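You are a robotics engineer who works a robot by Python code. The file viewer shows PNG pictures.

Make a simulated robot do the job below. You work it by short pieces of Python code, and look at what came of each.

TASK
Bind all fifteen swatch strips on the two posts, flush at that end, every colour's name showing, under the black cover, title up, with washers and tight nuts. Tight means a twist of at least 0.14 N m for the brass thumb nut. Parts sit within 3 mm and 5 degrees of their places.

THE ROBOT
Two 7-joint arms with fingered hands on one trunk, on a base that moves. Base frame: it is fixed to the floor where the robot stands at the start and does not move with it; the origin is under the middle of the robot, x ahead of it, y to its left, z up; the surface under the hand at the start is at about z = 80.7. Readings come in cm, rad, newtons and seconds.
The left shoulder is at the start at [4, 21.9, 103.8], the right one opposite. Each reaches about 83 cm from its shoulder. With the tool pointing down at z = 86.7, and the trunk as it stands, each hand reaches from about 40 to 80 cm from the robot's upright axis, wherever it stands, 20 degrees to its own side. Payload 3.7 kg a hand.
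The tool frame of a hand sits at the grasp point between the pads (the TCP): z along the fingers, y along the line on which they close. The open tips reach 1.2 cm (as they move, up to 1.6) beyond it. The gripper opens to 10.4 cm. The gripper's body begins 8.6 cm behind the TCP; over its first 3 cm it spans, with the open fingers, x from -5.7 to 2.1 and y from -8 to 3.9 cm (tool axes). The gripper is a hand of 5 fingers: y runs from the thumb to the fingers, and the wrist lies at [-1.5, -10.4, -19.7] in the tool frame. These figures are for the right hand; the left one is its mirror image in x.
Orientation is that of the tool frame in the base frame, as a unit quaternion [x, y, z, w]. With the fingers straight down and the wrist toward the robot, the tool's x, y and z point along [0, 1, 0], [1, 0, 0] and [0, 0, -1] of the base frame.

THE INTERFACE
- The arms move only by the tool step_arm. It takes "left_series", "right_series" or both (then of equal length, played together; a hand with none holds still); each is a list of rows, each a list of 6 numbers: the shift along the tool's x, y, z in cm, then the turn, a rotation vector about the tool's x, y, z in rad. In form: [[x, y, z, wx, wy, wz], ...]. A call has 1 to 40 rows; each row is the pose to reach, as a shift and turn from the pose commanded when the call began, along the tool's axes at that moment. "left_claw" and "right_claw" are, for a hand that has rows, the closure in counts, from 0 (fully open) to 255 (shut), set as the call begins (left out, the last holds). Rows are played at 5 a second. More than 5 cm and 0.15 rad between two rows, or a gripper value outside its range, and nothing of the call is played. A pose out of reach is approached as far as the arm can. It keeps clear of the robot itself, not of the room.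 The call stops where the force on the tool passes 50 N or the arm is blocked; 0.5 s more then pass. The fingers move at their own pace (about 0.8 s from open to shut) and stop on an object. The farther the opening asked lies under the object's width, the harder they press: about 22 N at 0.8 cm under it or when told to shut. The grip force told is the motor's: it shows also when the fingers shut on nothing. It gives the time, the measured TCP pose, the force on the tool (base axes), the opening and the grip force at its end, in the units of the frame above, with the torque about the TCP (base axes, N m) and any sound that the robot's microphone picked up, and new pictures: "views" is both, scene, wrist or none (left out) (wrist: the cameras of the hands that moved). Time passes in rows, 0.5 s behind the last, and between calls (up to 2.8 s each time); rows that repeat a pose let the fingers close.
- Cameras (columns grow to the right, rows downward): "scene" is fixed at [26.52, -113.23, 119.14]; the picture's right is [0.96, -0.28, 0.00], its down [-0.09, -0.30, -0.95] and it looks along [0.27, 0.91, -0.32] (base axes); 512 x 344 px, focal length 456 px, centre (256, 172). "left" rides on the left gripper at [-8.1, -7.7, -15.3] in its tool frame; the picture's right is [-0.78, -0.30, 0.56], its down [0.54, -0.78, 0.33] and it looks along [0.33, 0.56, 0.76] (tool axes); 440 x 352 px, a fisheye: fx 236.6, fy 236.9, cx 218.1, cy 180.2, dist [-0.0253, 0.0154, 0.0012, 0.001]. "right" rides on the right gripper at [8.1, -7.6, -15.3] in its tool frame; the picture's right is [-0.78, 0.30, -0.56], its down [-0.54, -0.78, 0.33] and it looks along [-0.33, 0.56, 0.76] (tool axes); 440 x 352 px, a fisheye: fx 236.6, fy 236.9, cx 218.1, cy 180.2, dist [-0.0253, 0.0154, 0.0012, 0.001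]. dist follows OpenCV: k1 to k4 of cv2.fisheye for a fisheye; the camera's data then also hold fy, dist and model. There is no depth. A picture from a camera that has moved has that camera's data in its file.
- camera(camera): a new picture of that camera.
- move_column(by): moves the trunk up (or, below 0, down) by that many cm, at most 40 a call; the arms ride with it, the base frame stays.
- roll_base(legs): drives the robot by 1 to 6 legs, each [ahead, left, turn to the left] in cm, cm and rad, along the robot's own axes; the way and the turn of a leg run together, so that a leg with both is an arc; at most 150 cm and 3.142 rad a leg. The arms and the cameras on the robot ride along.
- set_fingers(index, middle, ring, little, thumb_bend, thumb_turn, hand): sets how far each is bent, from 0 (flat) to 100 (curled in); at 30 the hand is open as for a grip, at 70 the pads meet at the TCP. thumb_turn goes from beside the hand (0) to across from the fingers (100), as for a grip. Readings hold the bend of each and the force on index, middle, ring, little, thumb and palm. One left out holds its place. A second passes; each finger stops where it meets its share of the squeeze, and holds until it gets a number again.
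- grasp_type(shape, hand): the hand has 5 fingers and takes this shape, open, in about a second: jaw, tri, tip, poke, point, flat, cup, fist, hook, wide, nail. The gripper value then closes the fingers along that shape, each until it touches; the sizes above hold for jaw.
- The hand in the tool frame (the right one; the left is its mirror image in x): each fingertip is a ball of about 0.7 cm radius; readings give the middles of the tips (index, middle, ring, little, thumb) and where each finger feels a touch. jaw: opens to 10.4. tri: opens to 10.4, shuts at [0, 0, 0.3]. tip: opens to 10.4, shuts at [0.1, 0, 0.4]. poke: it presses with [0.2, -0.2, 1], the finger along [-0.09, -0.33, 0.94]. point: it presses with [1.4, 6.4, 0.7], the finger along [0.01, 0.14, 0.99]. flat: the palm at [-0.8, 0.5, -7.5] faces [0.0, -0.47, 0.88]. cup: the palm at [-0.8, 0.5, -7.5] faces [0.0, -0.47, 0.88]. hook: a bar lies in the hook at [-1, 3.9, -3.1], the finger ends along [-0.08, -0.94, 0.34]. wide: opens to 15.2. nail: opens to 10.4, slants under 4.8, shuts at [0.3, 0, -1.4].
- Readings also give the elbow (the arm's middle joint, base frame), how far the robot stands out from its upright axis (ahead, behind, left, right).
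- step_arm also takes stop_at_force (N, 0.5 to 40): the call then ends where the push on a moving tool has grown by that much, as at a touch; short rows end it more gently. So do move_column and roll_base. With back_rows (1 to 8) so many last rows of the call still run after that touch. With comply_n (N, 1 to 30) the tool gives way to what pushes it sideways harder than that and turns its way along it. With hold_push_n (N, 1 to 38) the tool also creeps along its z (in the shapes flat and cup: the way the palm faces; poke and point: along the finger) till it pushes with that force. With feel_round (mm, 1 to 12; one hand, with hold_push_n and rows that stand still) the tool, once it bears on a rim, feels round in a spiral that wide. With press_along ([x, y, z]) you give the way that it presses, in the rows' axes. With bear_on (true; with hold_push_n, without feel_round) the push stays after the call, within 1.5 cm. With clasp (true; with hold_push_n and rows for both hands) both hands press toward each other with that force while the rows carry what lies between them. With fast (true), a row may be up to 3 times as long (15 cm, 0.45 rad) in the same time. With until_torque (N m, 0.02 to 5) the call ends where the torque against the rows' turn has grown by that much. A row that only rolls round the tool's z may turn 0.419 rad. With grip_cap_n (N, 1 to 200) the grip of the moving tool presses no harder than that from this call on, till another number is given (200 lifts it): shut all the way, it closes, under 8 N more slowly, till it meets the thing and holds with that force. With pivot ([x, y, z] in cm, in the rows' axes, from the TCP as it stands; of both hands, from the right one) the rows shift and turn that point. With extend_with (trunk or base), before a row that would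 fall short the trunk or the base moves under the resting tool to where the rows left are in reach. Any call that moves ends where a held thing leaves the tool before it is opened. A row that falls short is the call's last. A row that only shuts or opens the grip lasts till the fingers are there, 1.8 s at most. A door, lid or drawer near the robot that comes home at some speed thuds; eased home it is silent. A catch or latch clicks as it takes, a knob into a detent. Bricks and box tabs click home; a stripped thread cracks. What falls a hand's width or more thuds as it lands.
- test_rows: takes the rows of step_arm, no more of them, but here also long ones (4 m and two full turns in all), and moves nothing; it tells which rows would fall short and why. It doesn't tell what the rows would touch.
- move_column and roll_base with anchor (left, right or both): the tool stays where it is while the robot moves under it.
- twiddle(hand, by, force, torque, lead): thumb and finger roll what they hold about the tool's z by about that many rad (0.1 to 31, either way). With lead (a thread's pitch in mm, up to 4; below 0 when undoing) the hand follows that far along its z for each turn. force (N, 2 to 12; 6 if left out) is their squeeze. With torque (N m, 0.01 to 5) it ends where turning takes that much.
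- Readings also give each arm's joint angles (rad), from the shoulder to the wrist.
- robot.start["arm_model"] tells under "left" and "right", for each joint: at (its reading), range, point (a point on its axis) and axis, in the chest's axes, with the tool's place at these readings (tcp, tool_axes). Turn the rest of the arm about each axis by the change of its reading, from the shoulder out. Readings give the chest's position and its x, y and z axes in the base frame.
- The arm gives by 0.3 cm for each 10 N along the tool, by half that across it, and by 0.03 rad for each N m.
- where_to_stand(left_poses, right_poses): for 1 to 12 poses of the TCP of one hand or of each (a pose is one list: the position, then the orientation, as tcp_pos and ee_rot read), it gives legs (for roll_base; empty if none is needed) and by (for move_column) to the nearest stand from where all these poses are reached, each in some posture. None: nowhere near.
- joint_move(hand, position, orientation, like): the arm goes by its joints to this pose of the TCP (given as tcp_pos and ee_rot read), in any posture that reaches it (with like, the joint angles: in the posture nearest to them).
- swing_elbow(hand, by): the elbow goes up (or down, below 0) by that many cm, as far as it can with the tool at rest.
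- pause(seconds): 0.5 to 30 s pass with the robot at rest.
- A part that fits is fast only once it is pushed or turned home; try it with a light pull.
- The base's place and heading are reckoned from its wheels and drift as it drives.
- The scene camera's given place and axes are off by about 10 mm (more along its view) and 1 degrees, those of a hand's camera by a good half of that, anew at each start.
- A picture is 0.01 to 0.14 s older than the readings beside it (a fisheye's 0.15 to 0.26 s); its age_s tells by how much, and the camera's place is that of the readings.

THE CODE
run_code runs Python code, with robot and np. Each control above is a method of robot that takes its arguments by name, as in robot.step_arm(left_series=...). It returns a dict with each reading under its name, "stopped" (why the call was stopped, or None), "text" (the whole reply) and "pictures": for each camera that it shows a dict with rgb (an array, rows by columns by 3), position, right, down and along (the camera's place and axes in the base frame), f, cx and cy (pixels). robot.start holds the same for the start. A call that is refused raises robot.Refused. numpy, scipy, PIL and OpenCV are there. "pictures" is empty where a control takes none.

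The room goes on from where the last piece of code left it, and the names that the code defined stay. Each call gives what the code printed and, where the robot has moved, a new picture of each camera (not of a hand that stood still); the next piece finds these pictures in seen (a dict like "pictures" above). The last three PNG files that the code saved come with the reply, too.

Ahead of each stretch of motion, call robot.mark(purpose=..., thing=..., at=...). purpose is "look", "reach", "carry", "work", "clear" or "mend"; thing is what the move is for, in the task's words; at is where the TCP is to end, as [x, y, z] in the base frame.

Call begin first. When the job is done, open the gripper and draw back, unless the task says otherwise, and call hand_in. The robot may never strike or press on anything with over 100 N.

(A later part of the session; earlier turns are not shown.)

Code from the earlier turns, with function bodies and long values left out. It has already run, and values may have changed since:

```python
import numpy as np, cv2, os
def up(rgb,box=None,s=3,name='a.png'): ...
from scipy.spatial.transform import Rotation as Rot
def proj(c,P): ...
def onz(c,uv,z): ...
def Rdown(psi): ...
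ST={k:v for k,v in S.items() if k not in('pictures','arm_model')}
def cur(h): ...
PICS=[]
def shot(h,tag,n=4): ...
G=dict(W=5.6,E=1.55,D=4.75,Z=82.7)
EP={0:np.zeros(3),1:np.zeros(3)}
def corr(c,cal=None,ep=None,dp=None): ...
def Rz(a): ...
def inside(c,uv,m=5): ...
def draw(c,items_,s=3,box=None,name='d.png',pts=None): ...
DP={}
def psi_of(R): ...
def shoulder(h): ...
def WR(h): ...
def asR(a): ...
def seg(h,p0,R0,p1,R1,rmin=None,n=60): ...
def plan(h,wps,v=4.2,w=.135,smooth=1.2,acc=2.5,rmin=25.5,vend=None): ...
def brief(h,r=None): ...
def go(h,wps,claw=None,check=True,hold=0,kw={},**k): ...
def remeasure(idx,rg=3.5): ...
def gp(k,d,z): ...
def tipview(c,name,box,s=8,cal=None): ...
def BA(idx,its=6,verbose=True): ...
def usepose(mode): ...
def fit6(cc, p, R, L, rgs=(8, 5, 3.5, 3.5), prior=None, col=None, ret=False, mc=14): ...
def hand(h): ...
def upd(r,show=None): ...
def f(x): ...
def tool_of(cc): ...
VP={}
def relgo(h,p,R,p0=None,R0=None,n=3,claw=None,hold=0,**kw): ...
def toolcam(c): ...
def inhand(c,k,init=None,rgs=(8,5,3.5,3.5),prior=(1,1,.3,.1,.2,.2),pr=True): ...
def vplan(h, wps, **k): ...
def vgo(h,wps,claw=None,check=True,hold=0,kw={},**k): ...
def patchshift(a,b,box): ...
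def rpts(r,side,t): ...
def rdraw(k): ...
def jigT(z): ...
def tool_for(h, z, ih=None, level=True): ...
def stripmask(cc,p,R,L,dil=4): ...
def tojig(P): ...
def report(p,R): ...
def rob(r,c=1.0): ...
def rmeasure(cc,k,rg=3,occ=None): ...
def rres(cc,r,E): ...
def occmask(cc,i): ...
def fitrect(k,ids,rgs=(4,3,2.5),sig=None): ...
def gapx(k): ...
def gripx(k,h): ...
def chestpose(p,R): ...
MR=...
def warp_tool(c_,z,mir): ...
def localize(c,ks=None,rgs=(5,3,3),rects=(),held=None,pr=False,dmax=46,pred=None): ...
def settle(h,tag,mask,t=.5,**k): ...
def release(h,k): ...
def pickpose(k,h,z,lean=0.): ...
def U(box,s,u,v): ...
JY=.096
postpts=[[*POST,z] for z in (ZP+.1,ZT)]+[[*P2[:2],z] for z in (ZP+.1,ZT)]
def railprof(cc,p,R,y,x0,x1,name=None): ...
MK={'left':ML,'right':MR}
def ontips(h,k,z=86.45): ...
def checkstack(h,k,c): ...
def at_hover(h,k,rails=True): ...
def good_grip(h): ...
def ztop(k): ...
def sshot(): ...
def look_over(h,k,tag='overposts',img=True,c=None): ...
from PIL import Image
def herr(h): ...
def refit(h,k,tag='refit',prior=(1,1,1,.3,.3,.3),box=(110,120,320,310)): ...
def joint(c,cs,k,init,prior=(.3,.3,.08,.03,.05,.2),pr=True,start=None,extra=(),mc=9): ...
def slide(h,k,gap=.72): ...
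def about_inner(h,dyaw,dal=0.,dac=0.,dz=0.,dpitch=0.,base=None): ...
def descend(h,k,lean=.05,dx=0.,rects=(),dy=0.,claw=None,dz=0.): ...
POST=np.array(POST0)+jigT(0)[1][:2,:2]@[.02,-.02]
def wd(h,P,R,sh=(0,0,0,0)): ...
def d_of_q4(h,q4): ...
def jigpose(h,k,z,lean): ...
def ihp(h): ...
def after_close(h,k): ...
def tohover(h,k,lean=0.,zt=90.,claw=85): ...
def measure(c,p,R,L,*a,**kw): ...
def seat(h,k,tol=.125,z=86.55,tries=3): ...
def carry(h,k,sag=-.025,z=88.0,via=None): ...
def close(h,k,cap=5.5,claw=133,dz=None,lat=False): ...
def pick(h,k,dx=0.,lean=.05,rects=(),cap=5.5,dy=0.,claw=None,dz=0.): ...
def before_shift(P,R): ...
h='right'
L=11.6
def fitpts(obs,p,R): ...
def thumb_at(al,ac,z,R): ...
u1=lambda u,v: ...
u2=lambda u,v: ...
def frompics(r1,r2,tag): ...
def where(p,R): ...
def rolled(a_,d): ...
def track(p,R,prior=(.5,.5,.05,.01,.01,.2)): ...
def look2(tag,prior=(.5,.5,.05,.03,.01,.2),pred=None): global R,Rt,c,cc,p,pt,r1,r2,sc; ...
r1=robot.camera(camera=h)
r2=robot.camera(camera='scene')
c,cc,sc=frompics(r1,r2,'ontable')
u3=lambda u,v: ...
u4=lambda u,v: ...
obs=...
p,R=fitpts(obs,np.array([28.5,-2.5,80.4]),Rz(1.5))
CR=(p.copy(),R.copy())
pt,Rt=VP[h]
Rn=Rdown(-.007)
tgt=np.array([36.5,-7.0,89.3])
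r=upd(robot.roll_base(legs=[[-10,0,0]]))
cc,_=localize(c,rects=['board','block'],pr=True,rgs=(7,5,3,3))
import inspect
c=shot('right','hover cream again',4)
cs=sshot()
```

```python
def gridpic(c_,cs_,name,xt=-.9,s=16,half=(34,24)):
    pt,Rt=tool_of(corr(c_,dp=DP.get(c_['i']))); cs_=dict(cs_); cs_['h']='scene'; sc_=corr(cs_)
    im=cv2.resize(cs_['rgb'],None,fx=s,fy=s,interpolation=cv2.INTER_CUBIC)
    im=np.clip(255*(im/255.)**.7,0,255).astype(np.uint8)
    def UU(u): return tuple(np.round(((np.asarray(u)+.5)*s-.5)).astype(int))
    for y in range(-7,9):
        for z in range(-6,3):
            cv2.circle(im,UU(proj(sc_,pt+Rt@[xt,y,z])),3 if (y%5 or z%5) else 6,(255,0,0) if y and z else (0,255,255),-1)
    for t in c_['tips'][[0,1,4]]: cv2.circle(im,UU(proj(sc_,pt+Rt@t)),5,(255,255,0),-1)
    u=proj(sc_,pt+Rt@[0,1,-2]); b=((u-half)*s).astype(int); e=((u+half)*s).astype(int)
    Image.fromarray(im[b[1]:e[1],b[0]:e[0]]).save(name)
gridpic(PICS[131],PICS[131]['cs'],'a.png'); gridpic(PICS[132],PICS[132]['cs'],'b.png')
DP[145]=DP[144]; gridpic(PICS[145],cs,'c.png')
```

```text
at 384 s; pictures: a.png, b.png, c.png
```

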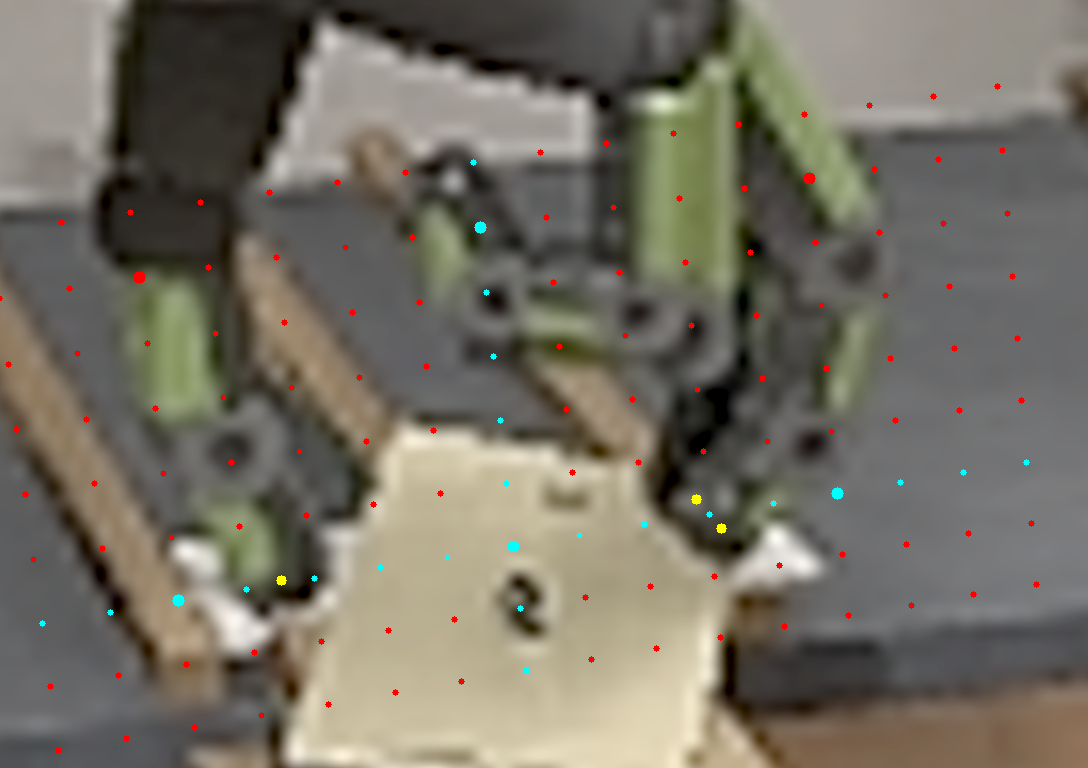

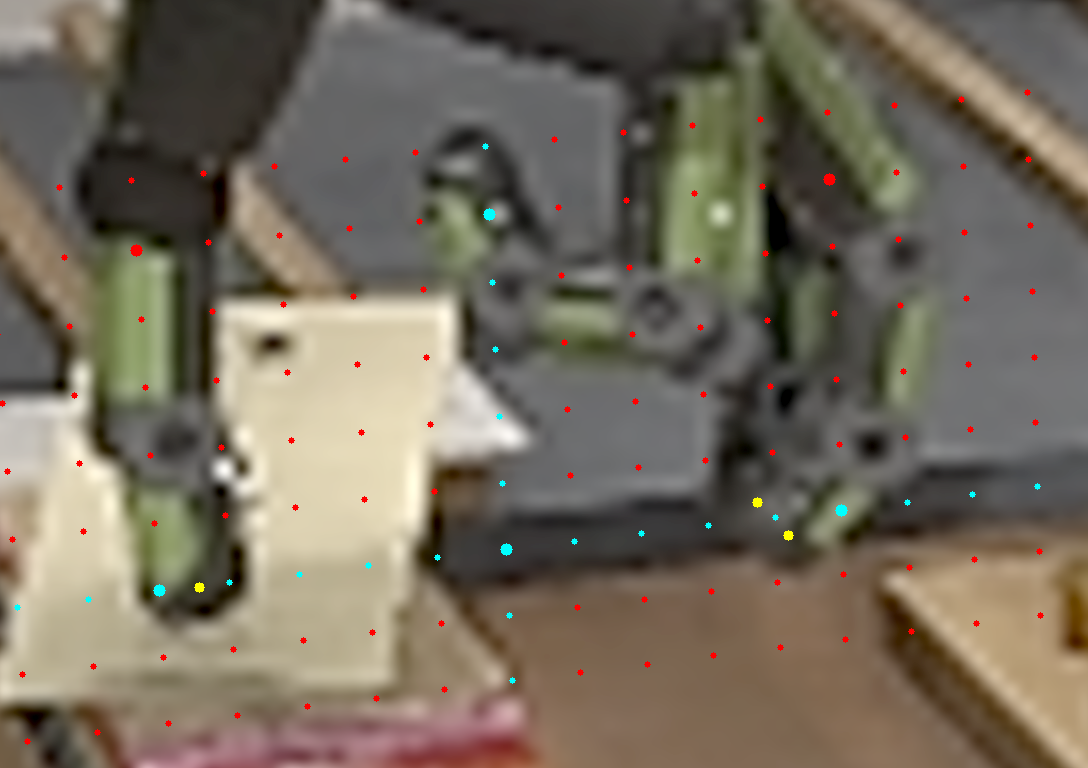

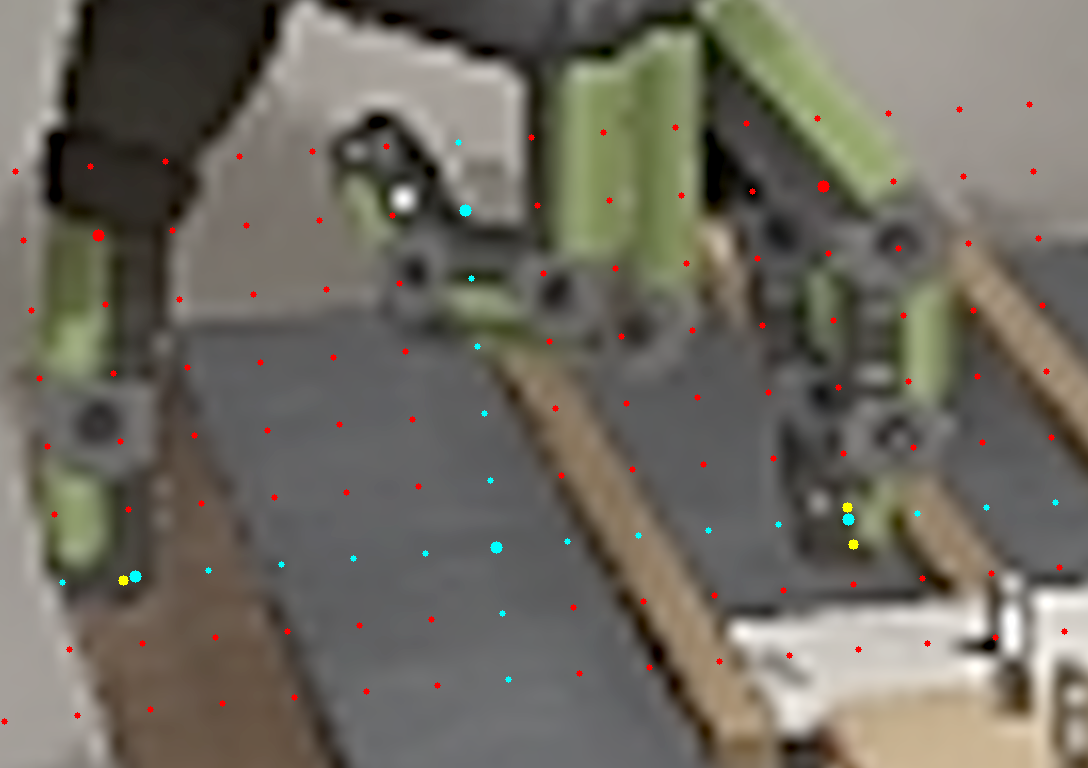

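```python
h='right';k='cream';L=11.6
robot.mark(purpose='mend',thing='cream swatch strip',at=[24.0,-7.4,80.6])
upd(robot.set_fingers(index=22,middle=22,hand='right')); hand(h)
c=shot(h,'flat fingers'); cs=sshot(); DP[c['i']]=DP[144]; gridpic(c,cs,'c.png',half=(40,26),s=14); up(c['rgb'],None,2.5,'a.png')
```

```text
{'tcp_pos': [27.92, -7.09, 89.43], 'force': [-0.6, -0.2, 0.1], 'finger_gap': 9.78, 'grasp_force': 0.2, 'bend': [31.0, 27.0, 95.0, 96.0, 40.0, 98.0], 'finger forces': [0.0, 0.0, 0.1, 0.0, 0.0, 0.1], 'fingertips': [[0.72, 6.12, 0.1], [-1.14, 6.44, 0.16], [-2.49, -0.66, -5.62], [-3.66, -0.75, -6.16], [0.05, -5.21, 0.32]]}
at 385 s; pictures: scene, right, c.png, a.png
```

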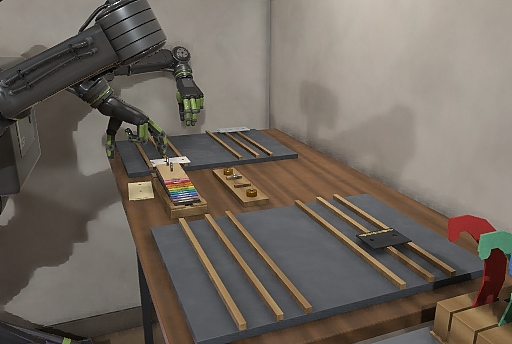

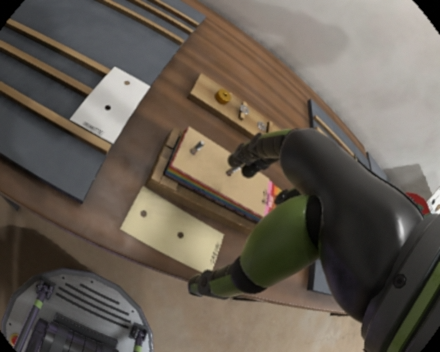

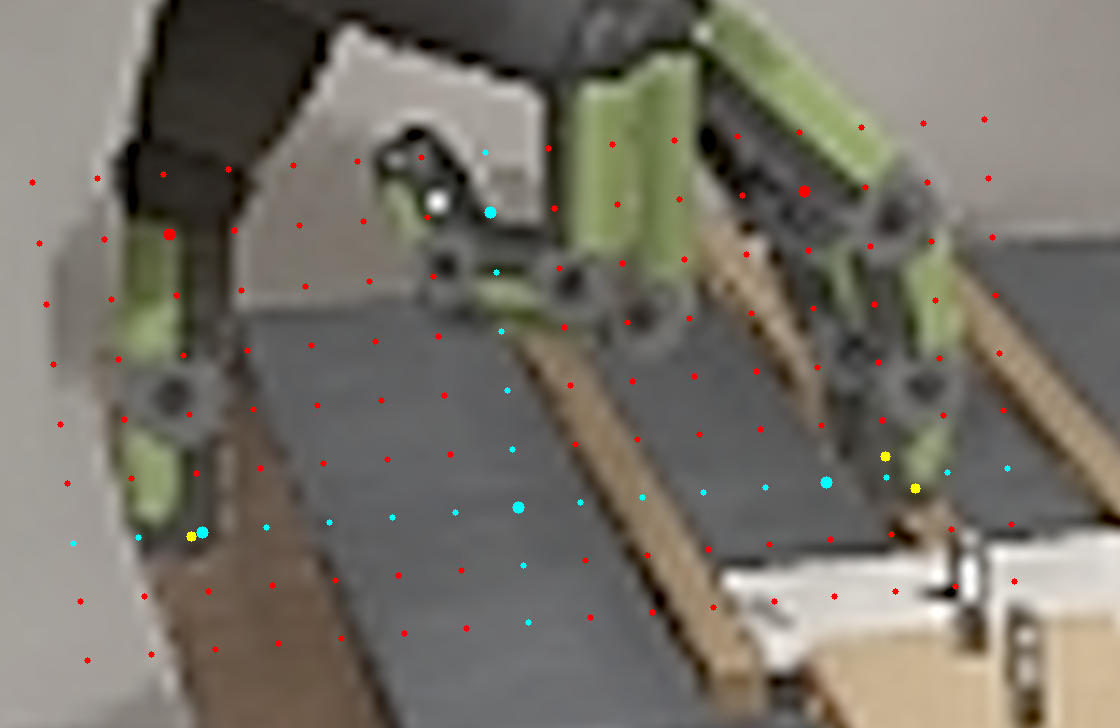

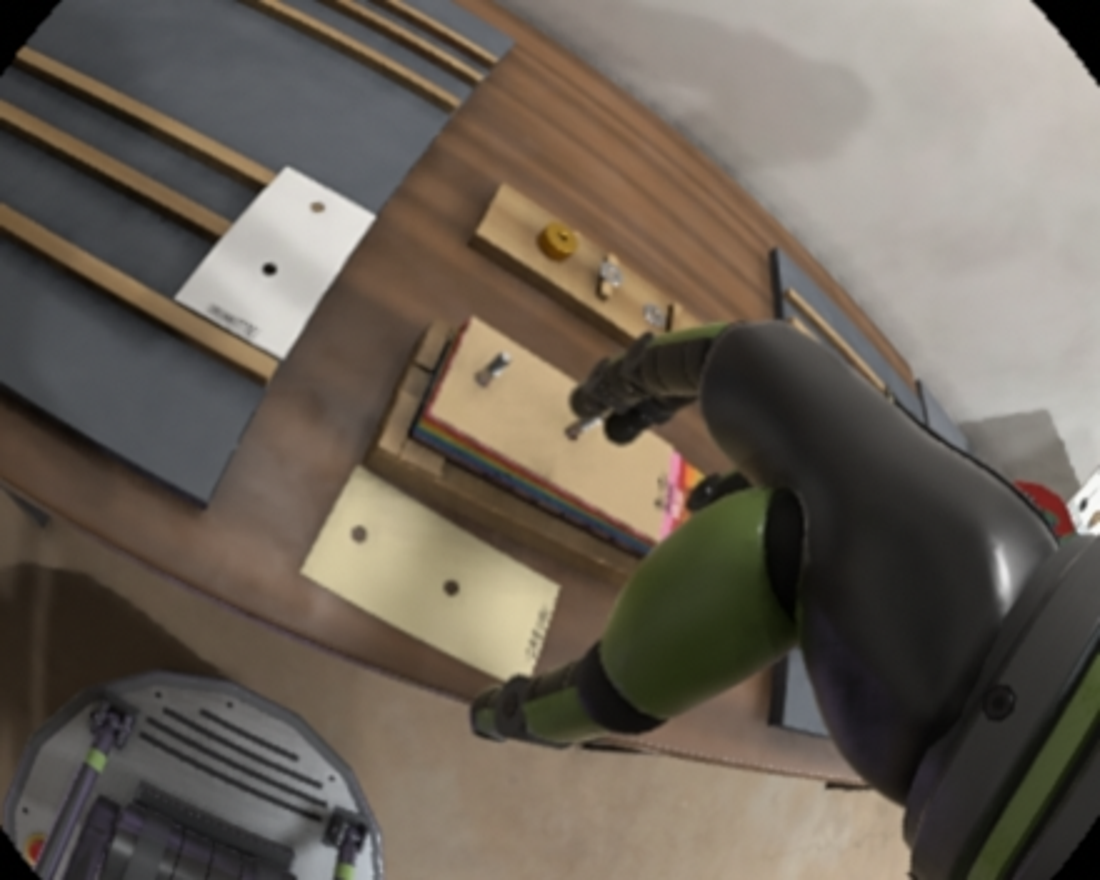

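```python
r=robot.camera(camera='right'); print(r['text'][:1500]); print([k_ for k_ in r])
```

```text
taken
['stopped', 'text', 'taken', 'pictures']
at 385 s; pictures: none, as the robot has not moved
```

```python
c=shot(h,'flat fingers 2'); cs=sshot(); DP[c['i']]=DP[144]; gridpic(c,cs,'c.png',half=(40,26),s=14)
def fromjig(a,b,z): return np.array([*POST,0])+Rz(JY+np.pi/2)@[a,b,z]
Rh=Rdown(.093)
tipm=np.array([-.2,7.5,-.2])
P1=fromjig(-3.0,4.9,83.6)-Rh@tipm; print(P1)
p0,R0=VP[h]
rows=vplan(h,[((P1[0],P1[1],p0[2]-1.5),Rh),(P1,Rh),(P1-[0,0,3],Rh),(P1-[1.4,0,3],Rh)],v=2,smooth=.8); print(robot.test_rows(right_series=rows)['text'])
```

```text
[23.52194774 -7.50739871 83.4       ]
every row is in reach
right fingertips at the last pose, as now bent (base frame): [[28.2, -6.3, 80.5], [28.7, -8.1, 80.4], [21.7, -10.2, 86.2], [21.7, -11.3, 86.8], [17.0, -8.1, 80.3]]
at 385 s; pictures: scene, c.png
```

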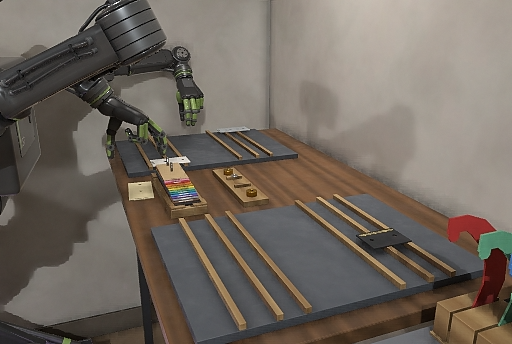

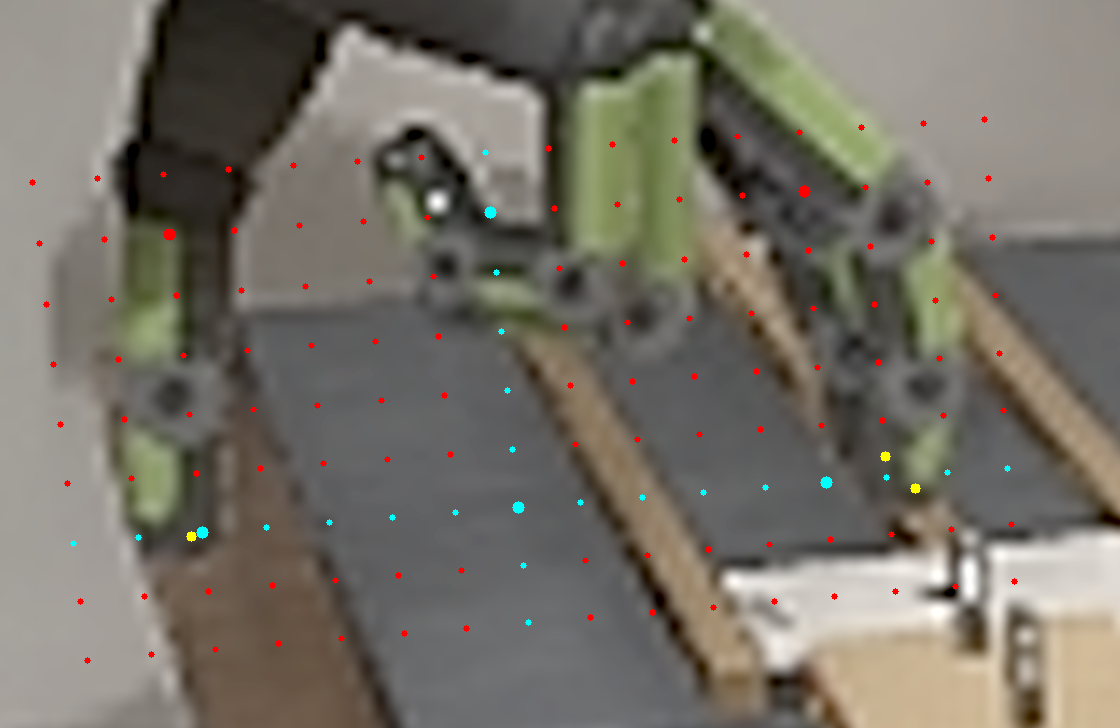

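```python
Rh=Rdown(-.07)@Rot.from_rotvec([0,0,0]).as_matrix()
def rollR(R,a):  # thumb lower by angle a
    return R@Rot.from_rotvec([-a,0,0]).as_matrix()
Rh=rollR(Rdown(-.07),.15); tips=np.array(ST[h+'_fingertips']); print((Rh@tips[4]-Rh@tips[0]))
tipm=tips[:2].mean(0)
P1=fromjig(-3.3,4.85,83.4)-Rh@tipm; print(P1,[np.round(tojig(P1+Rh@t),2) for t in tips])
rows=vplan(h,[((P1[0],P1[1],p0[2]-2.5),Rh),(P1,Rh),(P1-[0,0,2.7],Rh),(P1-[1.4,0,2.7],Rh)],v=2,smooth=.8); t=robot.test_rows(right_series=rows)['text']; print(t)
if t.startswith('every'):
    vgo(h,[((P1[0],P1[1],p0[2]-3),Rh),(P1,Rh)],v=1.6,w=.06,smooth=.7,hold=2,kw=dict(stop_at_force=3)); hand(h)
    c=shot(h,'over gap'); c['mask']=MK[h]['pre']|MK[h]['grip']; cc,_=localize(c,rects=['board'],pr=True,pred=VP[h]); VP[h]=tool_of(cc)
    p,R=track(*CR,prior=(.5,.5,.02,.005,.005,.2)); cs=sshot()
    draw(cc,[(p,R,L)],s=4,box=(40,80,320,330),name='r.png',pts=postpts+list(rdraw('block'))); draw(corr(cs),[(p,R,L)],s=10,box=(105,135,205,215),name='s.png',pts=postpts)
```

```text
[-11.18940655   0.11289543  -1.91066368]
[24.88766939 -6.65871212 82.59006877] [array([-2.36,  4.86, 83.41]), array([-4.24,  4.84, 83.39]), array([-4.27, 12.84, 88.05]), array([-5.4 , 13.2 , 88.57]), array([-1.17, 15.98, 81.5 ])]
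every row is in reach
right fingertips at the last pose, as now bent (base frame): [[29.7, -6.5, 80.9], [29.8, -8.3, 80.9], [21.9, -9.1, 85.5], [21.6, -10.2, 86.1], [18.5, -6.4, 79.0]]
right t 388.7 p [24.85 -6.9  82.74] psi -0.0693 tilt [-0.014 -0.153] F [-0.7, -0.4, 0.0] gap 9.79 grip 0.1 q [ 1.78 -0.06 -1.78  2.39 -2.06  1.92 -0.65] chest z 103.24
{'tcp_pos': [24.85, -6.9, 82.74], 'force': [-0.7, -0.4, 0.0], 'finger_gap': 9.79, 'grasp_force': 0.1, 'bend': [30.0, 22.0, 95.0, 96.0, 41.0, 97.0], 'finger forces': [0.1, 0.0, 0.1, 0.0, 0.0, 0.1], 'fingertips': [[0.72, 6.12, 0.1], [-1.1, 7.28, 0.19], [-2.49, -0.66, -5.62], [-3.66, -0.75, -6.16], [0.05, -5.21, 0.32]]}
loc [-0.145  0.229 -0.275  0.    -0.    -0.001] {'white': (61, 0.22)} {'board': [(0, 44, 0.4), (1, 40, 0.3)]} [0.055 0.024 0.044 0.001 0.001 0.002]
outer hole (along,across,z) [ 1.452  6.905 80.228] inner [ 1.479  7.412 80.234] roll,pitch,yaw [ 0.0061  0.001  -0.106 ]
{'n': [24, 13, 12, 3], 'holes': 1, 'med': 0.14, 'sd': array([0.021, 0.013, 0.02 , 0.004, 0.004, 0.004])}
corners [[3.24, 9.53, 80.24], [2.65, 3.96, 80.21], [-8.3, 10.76, 80.26], [-8.89, 5.19, 80.22]] com [-2.82  7.36 80.23]
tips jig [[-2.35, 5.03, 83.29], [-4.34, 4.19, 83.39], [-1.17, 16.16, 81.38]] thumb in strip [-3.59  8.93  1.09]
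at 389 s; pictures: scene, right, r.png, s.png
```

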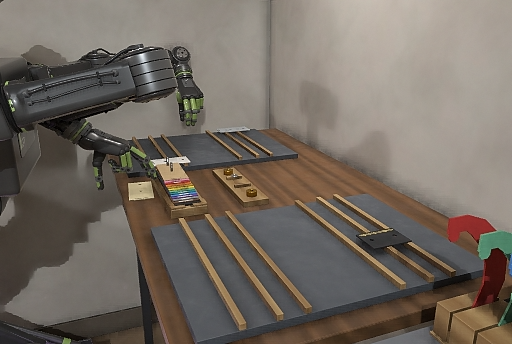

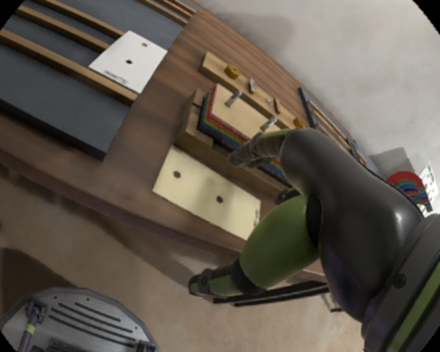

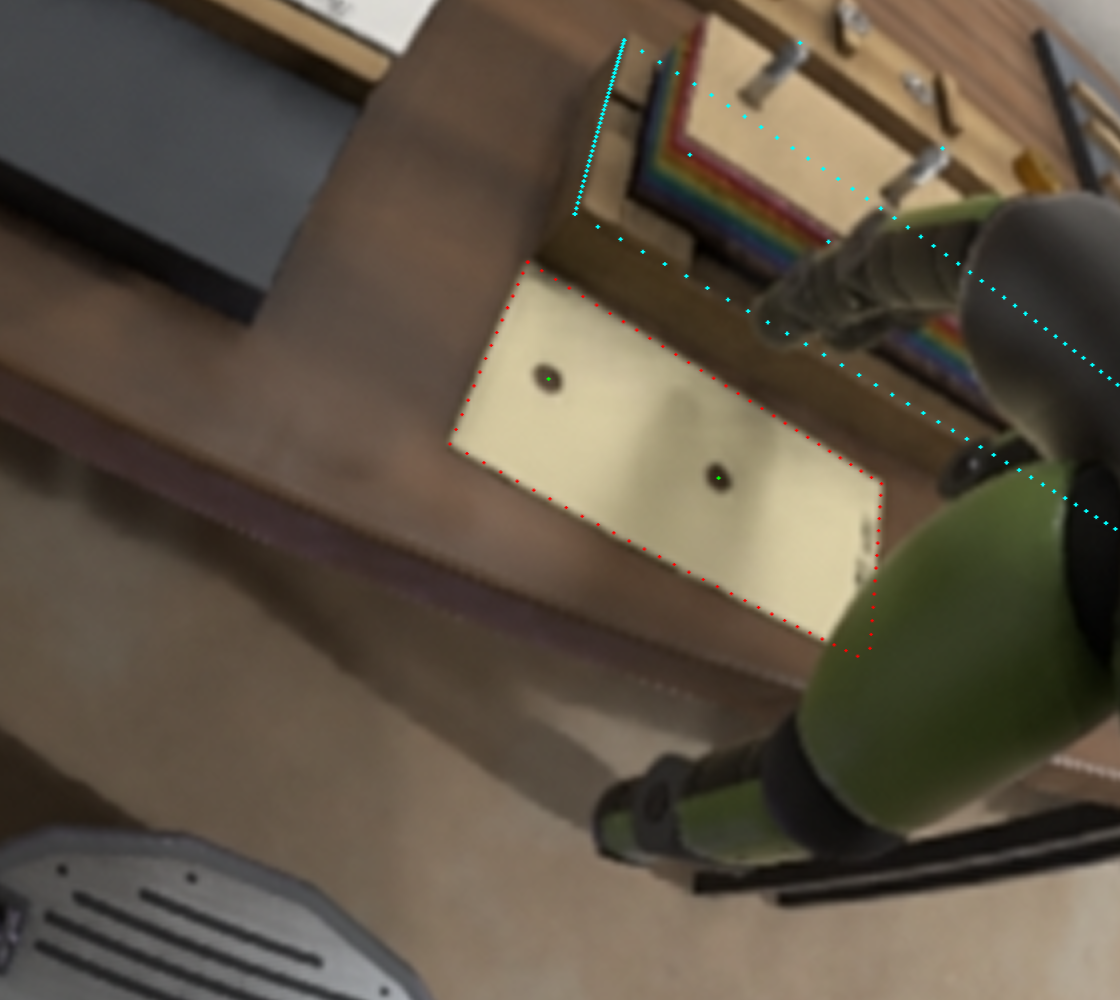

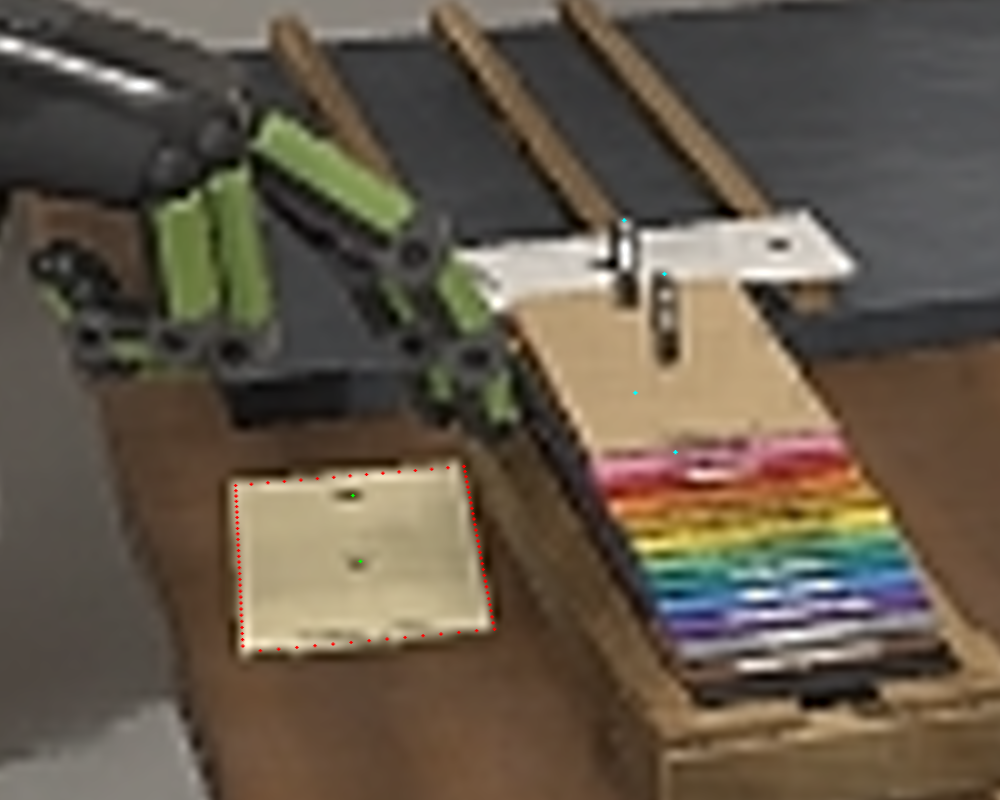

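```python
CR=(p,R)
upd(robot.set_fingers(middle=29,hand='right')); hand(h)
pt,Rt=VP[h]; tips=np.array(ST[h+'_fingertips']); print([np.round(tojig(pt+Rt@t),2) for t in tips[[0,1,4]]])
```

```text
{'tcp_pos': [24.86, -6.9, 82.73], 'force': [-0.3, -0.3, -0.6], 'finger_gap': 9.79, 'grasp_force': 0.1, 'bend': [30.0, 27.0, 95.0, 96.0, 41.0, 97.0], 'finger forces': [0.1, 0.1, 0.0, 0.0, 0.0, 0.0], 'fingertips': [[0.72, 6.12, 0.1], [-1.1, 6.26, 0.3], [-2.49, -0.66, -5.62], [-3.66, -0.75, -6.16], [0.05, -5.21, 0.32]]}
[array([-2.35,  5.03, 83.29]), array([-4.18,  5.17, 83.12]), array([-1.17, 16.16, 81.38])]
at 390 s; pictures: scene
```

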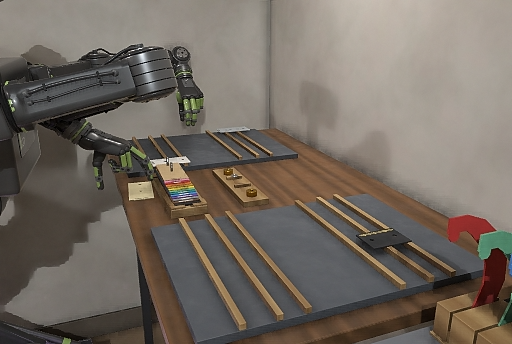

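```python
Rh2=Rt@Rot.from_rotvec([0,-.065,0]).as_matrix()
P2=fromjig(-2.55,4.74,82.7)-Rh2@tips[0]; print([np.round(tojig(P2+Rh2@t),2) for t in tips[[0,1,4]]])
vgo(h,[(P2,Rh2),(P2-[0,0,2.15],Rh2)],v=.5,w=.03,smooth=.15,acc=1.5,hold=1,kw=dict(stop_at_force=2.0)); hand(h)
def relook(tag,pred=None,prior=(.7,.7,.02,.005,.005,.2),box=(40,80,320,330)):
    global c,cc,cs,p,R,pt,Rt
    c=shot(h,tag); c['mask']=MK[h]['pre']|MK[h]['grip']; cc,_=localize(c,rects=['board'],pr=True); VP[h]=pt,Rt=tool_of(cc)
    p,R=track(*(pred or (p,R)),prior=prior); cs=sshot(); c['cs']=cs
    t=ST.get(h+'_touch')
    if t: print('touch jig',[None if q is None else np.round(tojig(pt+Rt@np.array(q)),2).tolist() for q in t])
    draw(cc,[(p,R,L)],s=4,box=box,name='r.png',pts=postpts); draw(corr(cs),[(p,R,L)],s=10,box=(105,135,205,215),name='s.png',pts=postpts)
relook('in gap')
```

```text
[array([-2.55,  4.74, 82.7 ]), array([-4.38,  4.89, 82.65]), array([-1.38, 15.87, 80.82])]
right t 392.1 p [25.27 -6.87 80.09] psi -0.0771 tilt [-0.077 -0.156] F [0.0, -1.1, 0.9] gap 9.78 grip 0.8 q [ 1.64 -0.08 -1.83  2.33 -2.16  2.01 -0.72] chest z 103.43
{'tcp_pos': [25.27, -6.87, 80.09], 'force': [0.0, -1.1, 0.9], 'finger_gap': 9.78, 'grasp_force': 0.8, 'bend': [30.0, 28.0, 95.0, 96.0, 41.0, 97.0], 'finger forces': [0.0, 1.3, 0.0, 0.0, 0.0, 0.0], 'fingertips': [[0.72, 6.12, 0.1], [-1.1, 6.26, 0.3], [-2.49, -0.66, -5.62], [-3.66, -0.75, -6.16], [0.05, -5.21, 0.32]], 'touch': [None, [-1.15, 6.22, 0.89], None, None, None]}
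loc [-0.165  0.203 -0.123 -0.002 -0.    -0.   ] {'white': (62, 0.24)} {'board': [(0, 40, 0.2), (1, 13, 0.3)]} [0.054 0.022 0.039 0.001 0.001 0.002]
outer hole (along,across,z) [ 1.435  6.89  80.227] inner [ 1.462  7.4   80.232] roll,pitch,yaw [ 0.0068  0.0007 -0.1065]
{'n': [20, 13, 12, 0], 'holes': 1, 'med': 0.17, 'sd': array([0.022, 0.013, 0.019, 0.003, 0.004, 0.005])}
corners [[3.22, 9.51, 80.24], [2.63, 3.95, 80.21], [-8.31, 10.75, 80.26], [-8.91, 5.18, 80.22]] com [-2.84  7.35 80.23]
tips jig [[-2.51, 4.63, 80.69], [-4.33, 4.79, 80.63], [-1.27, 15.74, 78.7]] thumb in strip [-3.63  8.5  -1.59]
touch jig [None, [-4.43, 4.75, 80.04], None, None, None]
at 392 s; pictures: scene, right, r.png, s.png
```

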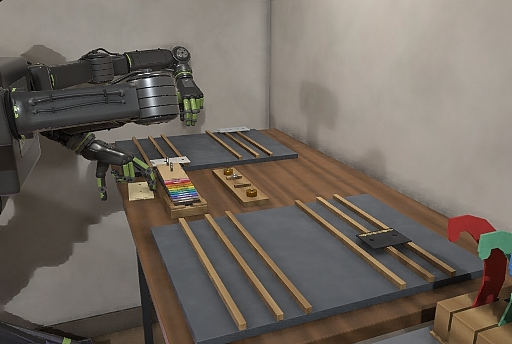

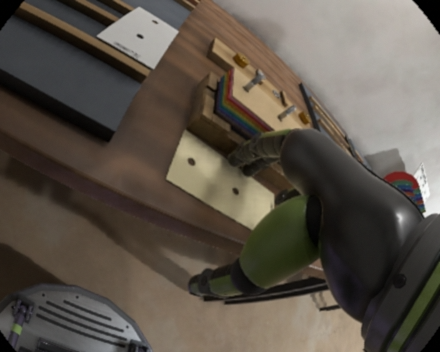

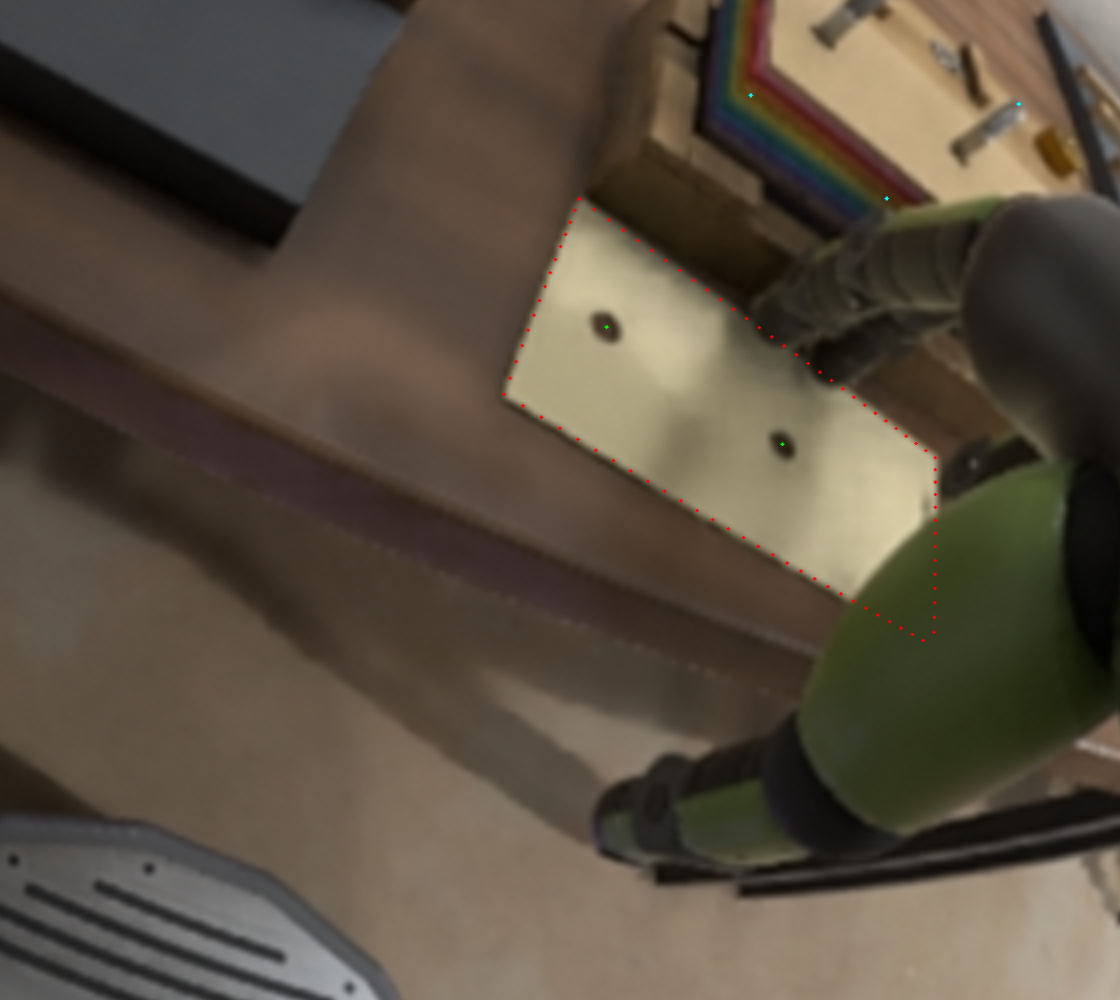

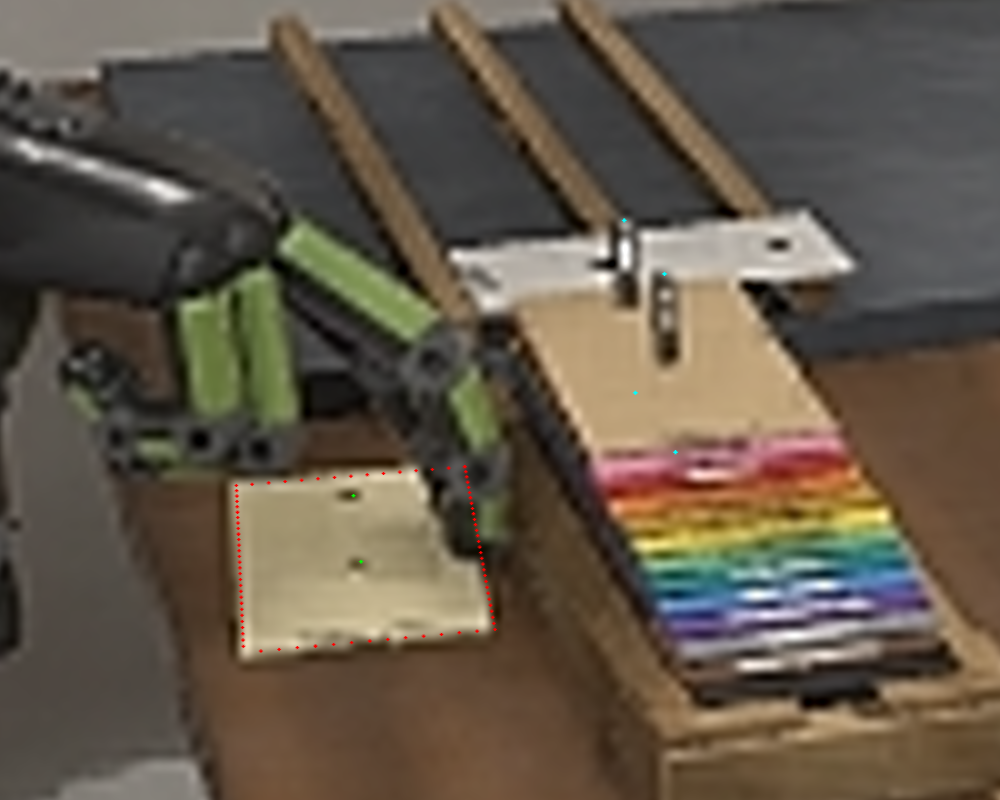

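```python
d=Rz(JY+np.pi/2)@[0.2,1.2,-.06]
relgo(h,pt+d,Rt,n=4,hold=1,stop_at_force=6); hand(h); relook('drawn',pred=(p+d*[.7,.7,0],R))
```

```text
{'tcp_pos': [24.04, -7.01, 80.0], 'force': [0.7, -0.3, 1.5], 'finger_gap': 9.78, 'grasp_force': 0.5, 'bend': [30.0, 28.0, 95.0, 96.0, 41.0, 97.0], 'finger forces': [0.0, 1.5, 0.0, 0.1, 0.0, 0.0], 'fingertips': [[0.72, 6.12, 0.1], [-1.04, 6.29, 0.49], [-2.49, -0.66, -5.62], [-3.66, -0.75, -6.16], [0.05, -5.21, 0.32]], 'touch': [None, [-0.92, 6.19, 0.9], None, None, None]}
loc [-0.141  0.246 -0.101 -0.001 -0.001  0.001] {'white': (60, 0.19)} {'board': [(0, 41, 0.3), (1, 11, 0.2)]} [0.058 0.025 0.04  0.001 0.001 0.002]
outer hole (along,across,z) [ 1.638  7.803 80.229] inner [ 1.696  8.545 80.233] roll,pitch,yaw [ 0.0048  0.0004 -0.1554]
{'n': [21, 13, 12, 0], 'holes': 1, 'med': 0.15, 'sd': array([0.023, 0.013, 0.02 , 0.004, 0.004, 0.005])}
corners [[3.55, 10.34, 80.24], [2.69, 4.8, 80.21], [-7.91, 12.13, 80.25], [-8.77, 6.6, 80.22]] com [-2.61  8.47 80.23]
tips jig [[-2.4, 5.84, 80.76], [-4.19, 5.93, 80.51], [-1.18, 16.95, 78.78]] thumb in strip [-4.2   8.59 -1.5 ]
touch jig [None, [-4.1, 5.95, 80.09], None, None, None]
at 394 s; pictures: scene, right, r.png, s.png
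```

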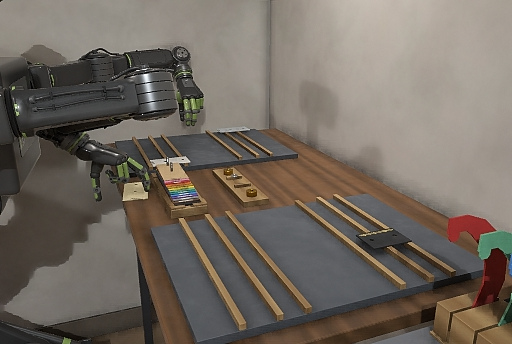

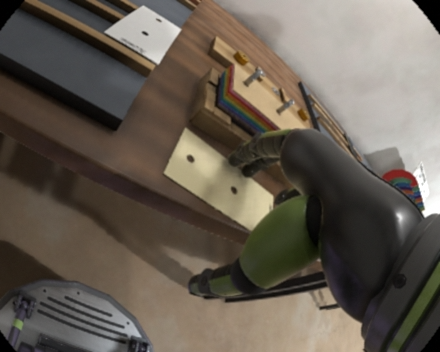

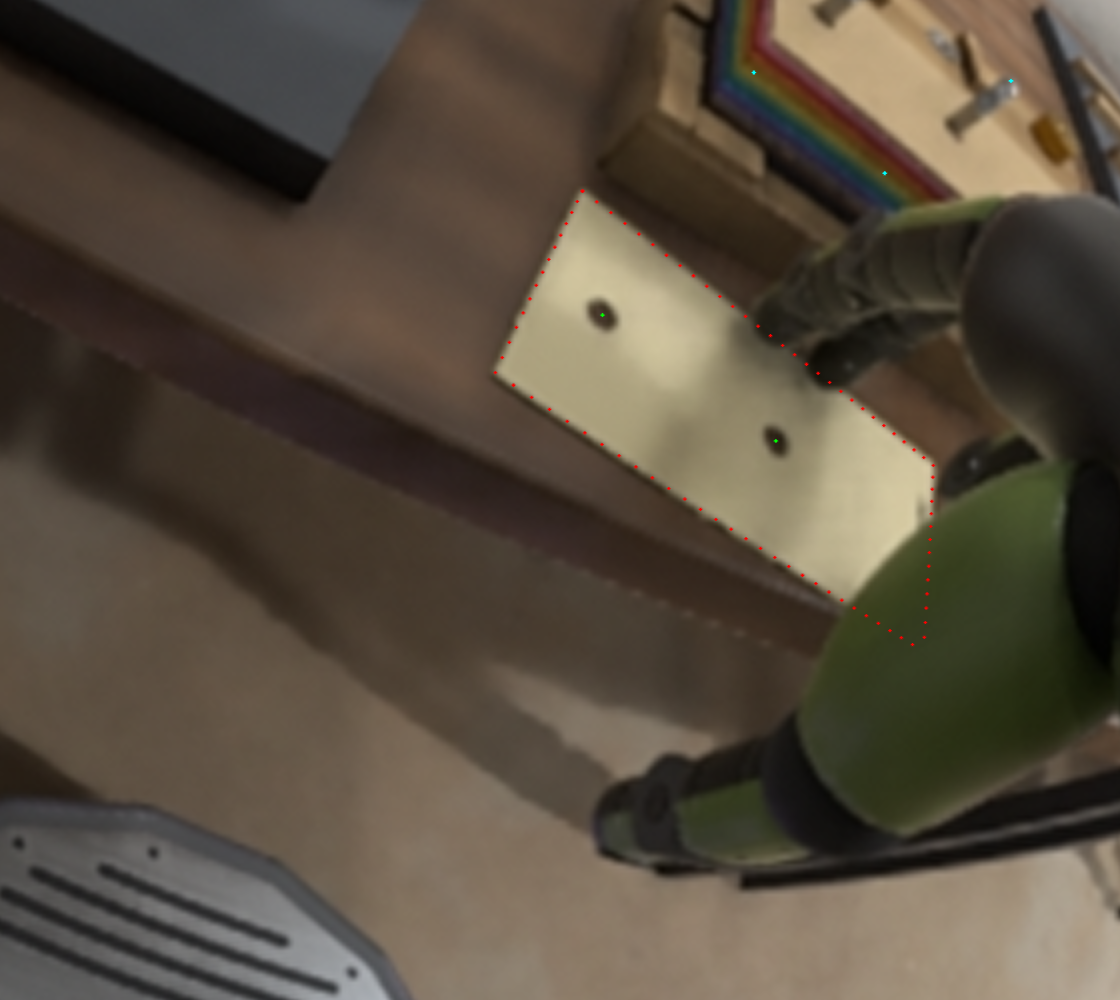

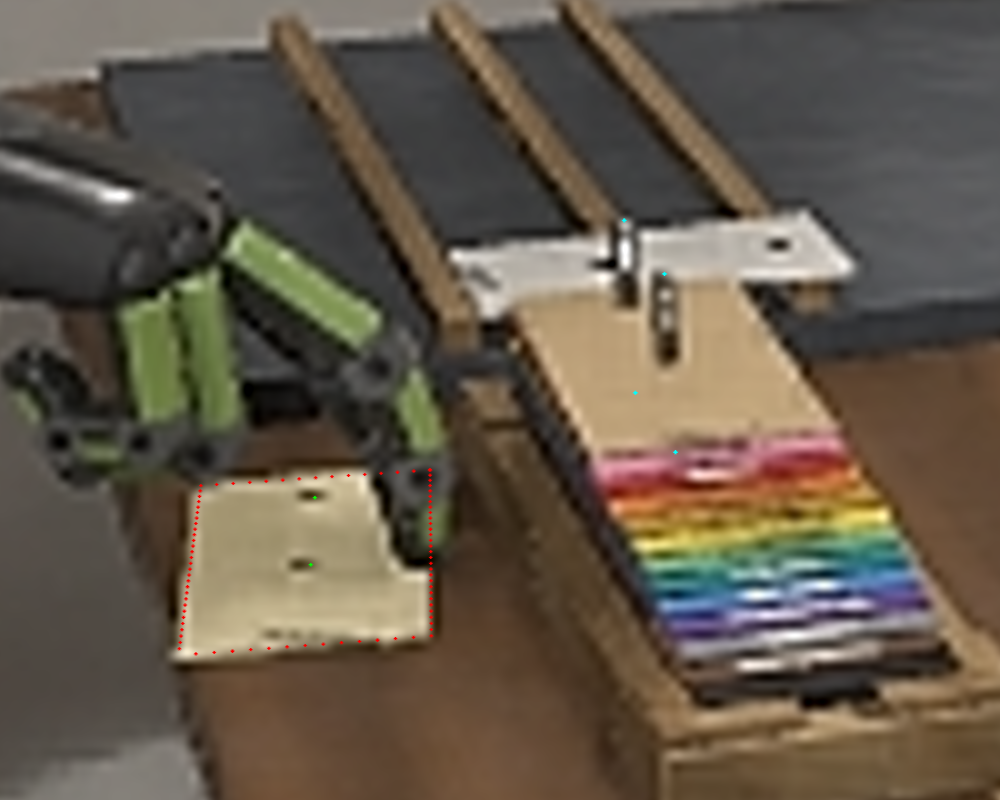

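```python
CR=(p,R)
# rectified top view on the table plane, jig coords
def rectify(cc,z,a0,a1,b0,b1,s=60,gam=.7,name='t.png',grid=1):
    A,B=np.meshgrid(np.arange(a1,a0,-1/s),np.arange(b1,b0,-1/s),indexing='ij')
    P_=np.array([*POST,0])+np.stack([A,B,np.full_like(A,z)],-1)@Rz(JY+np.pi/2).T
    u=proj(cc,P_).astype(np.float32); im=cv2.remap(cc['rgb'],u[...,0],u[...,1],cv2.INTER_CUBIC); im=np.clip(255*(im/255.)**gam,0,255).astype(np.uint8)
    for a in np.arange(np.ceil(a0),a1,grid):
        for b in np.arange(np.ceil(b0),b1,grid): cv2.circle(im,(int((b1-b)*s),int((a1-a)*s)),2,(255,0,0),-1)
        cv2.putText(im,'%g'%a,(2,int((a1-a)*s)),0,.5,(255,255,0))
    for b in np.arange(np.ceil(b0),b1,grid): cv2.putText(im,'%g'%b,(int((b1-b)*s)-6,14),0,.5,(255,255,0))
    if name: Image.fromarray(im).save(name)
    return im
rectify(cc,80.05,-9,6,3,15)
im=rectify(corr(PICS[145],dp=DP[144]),80.05,-9,6,3,15,name='t2.png')
```

```text
at 394 s; pictures: t.png, t2.png
```

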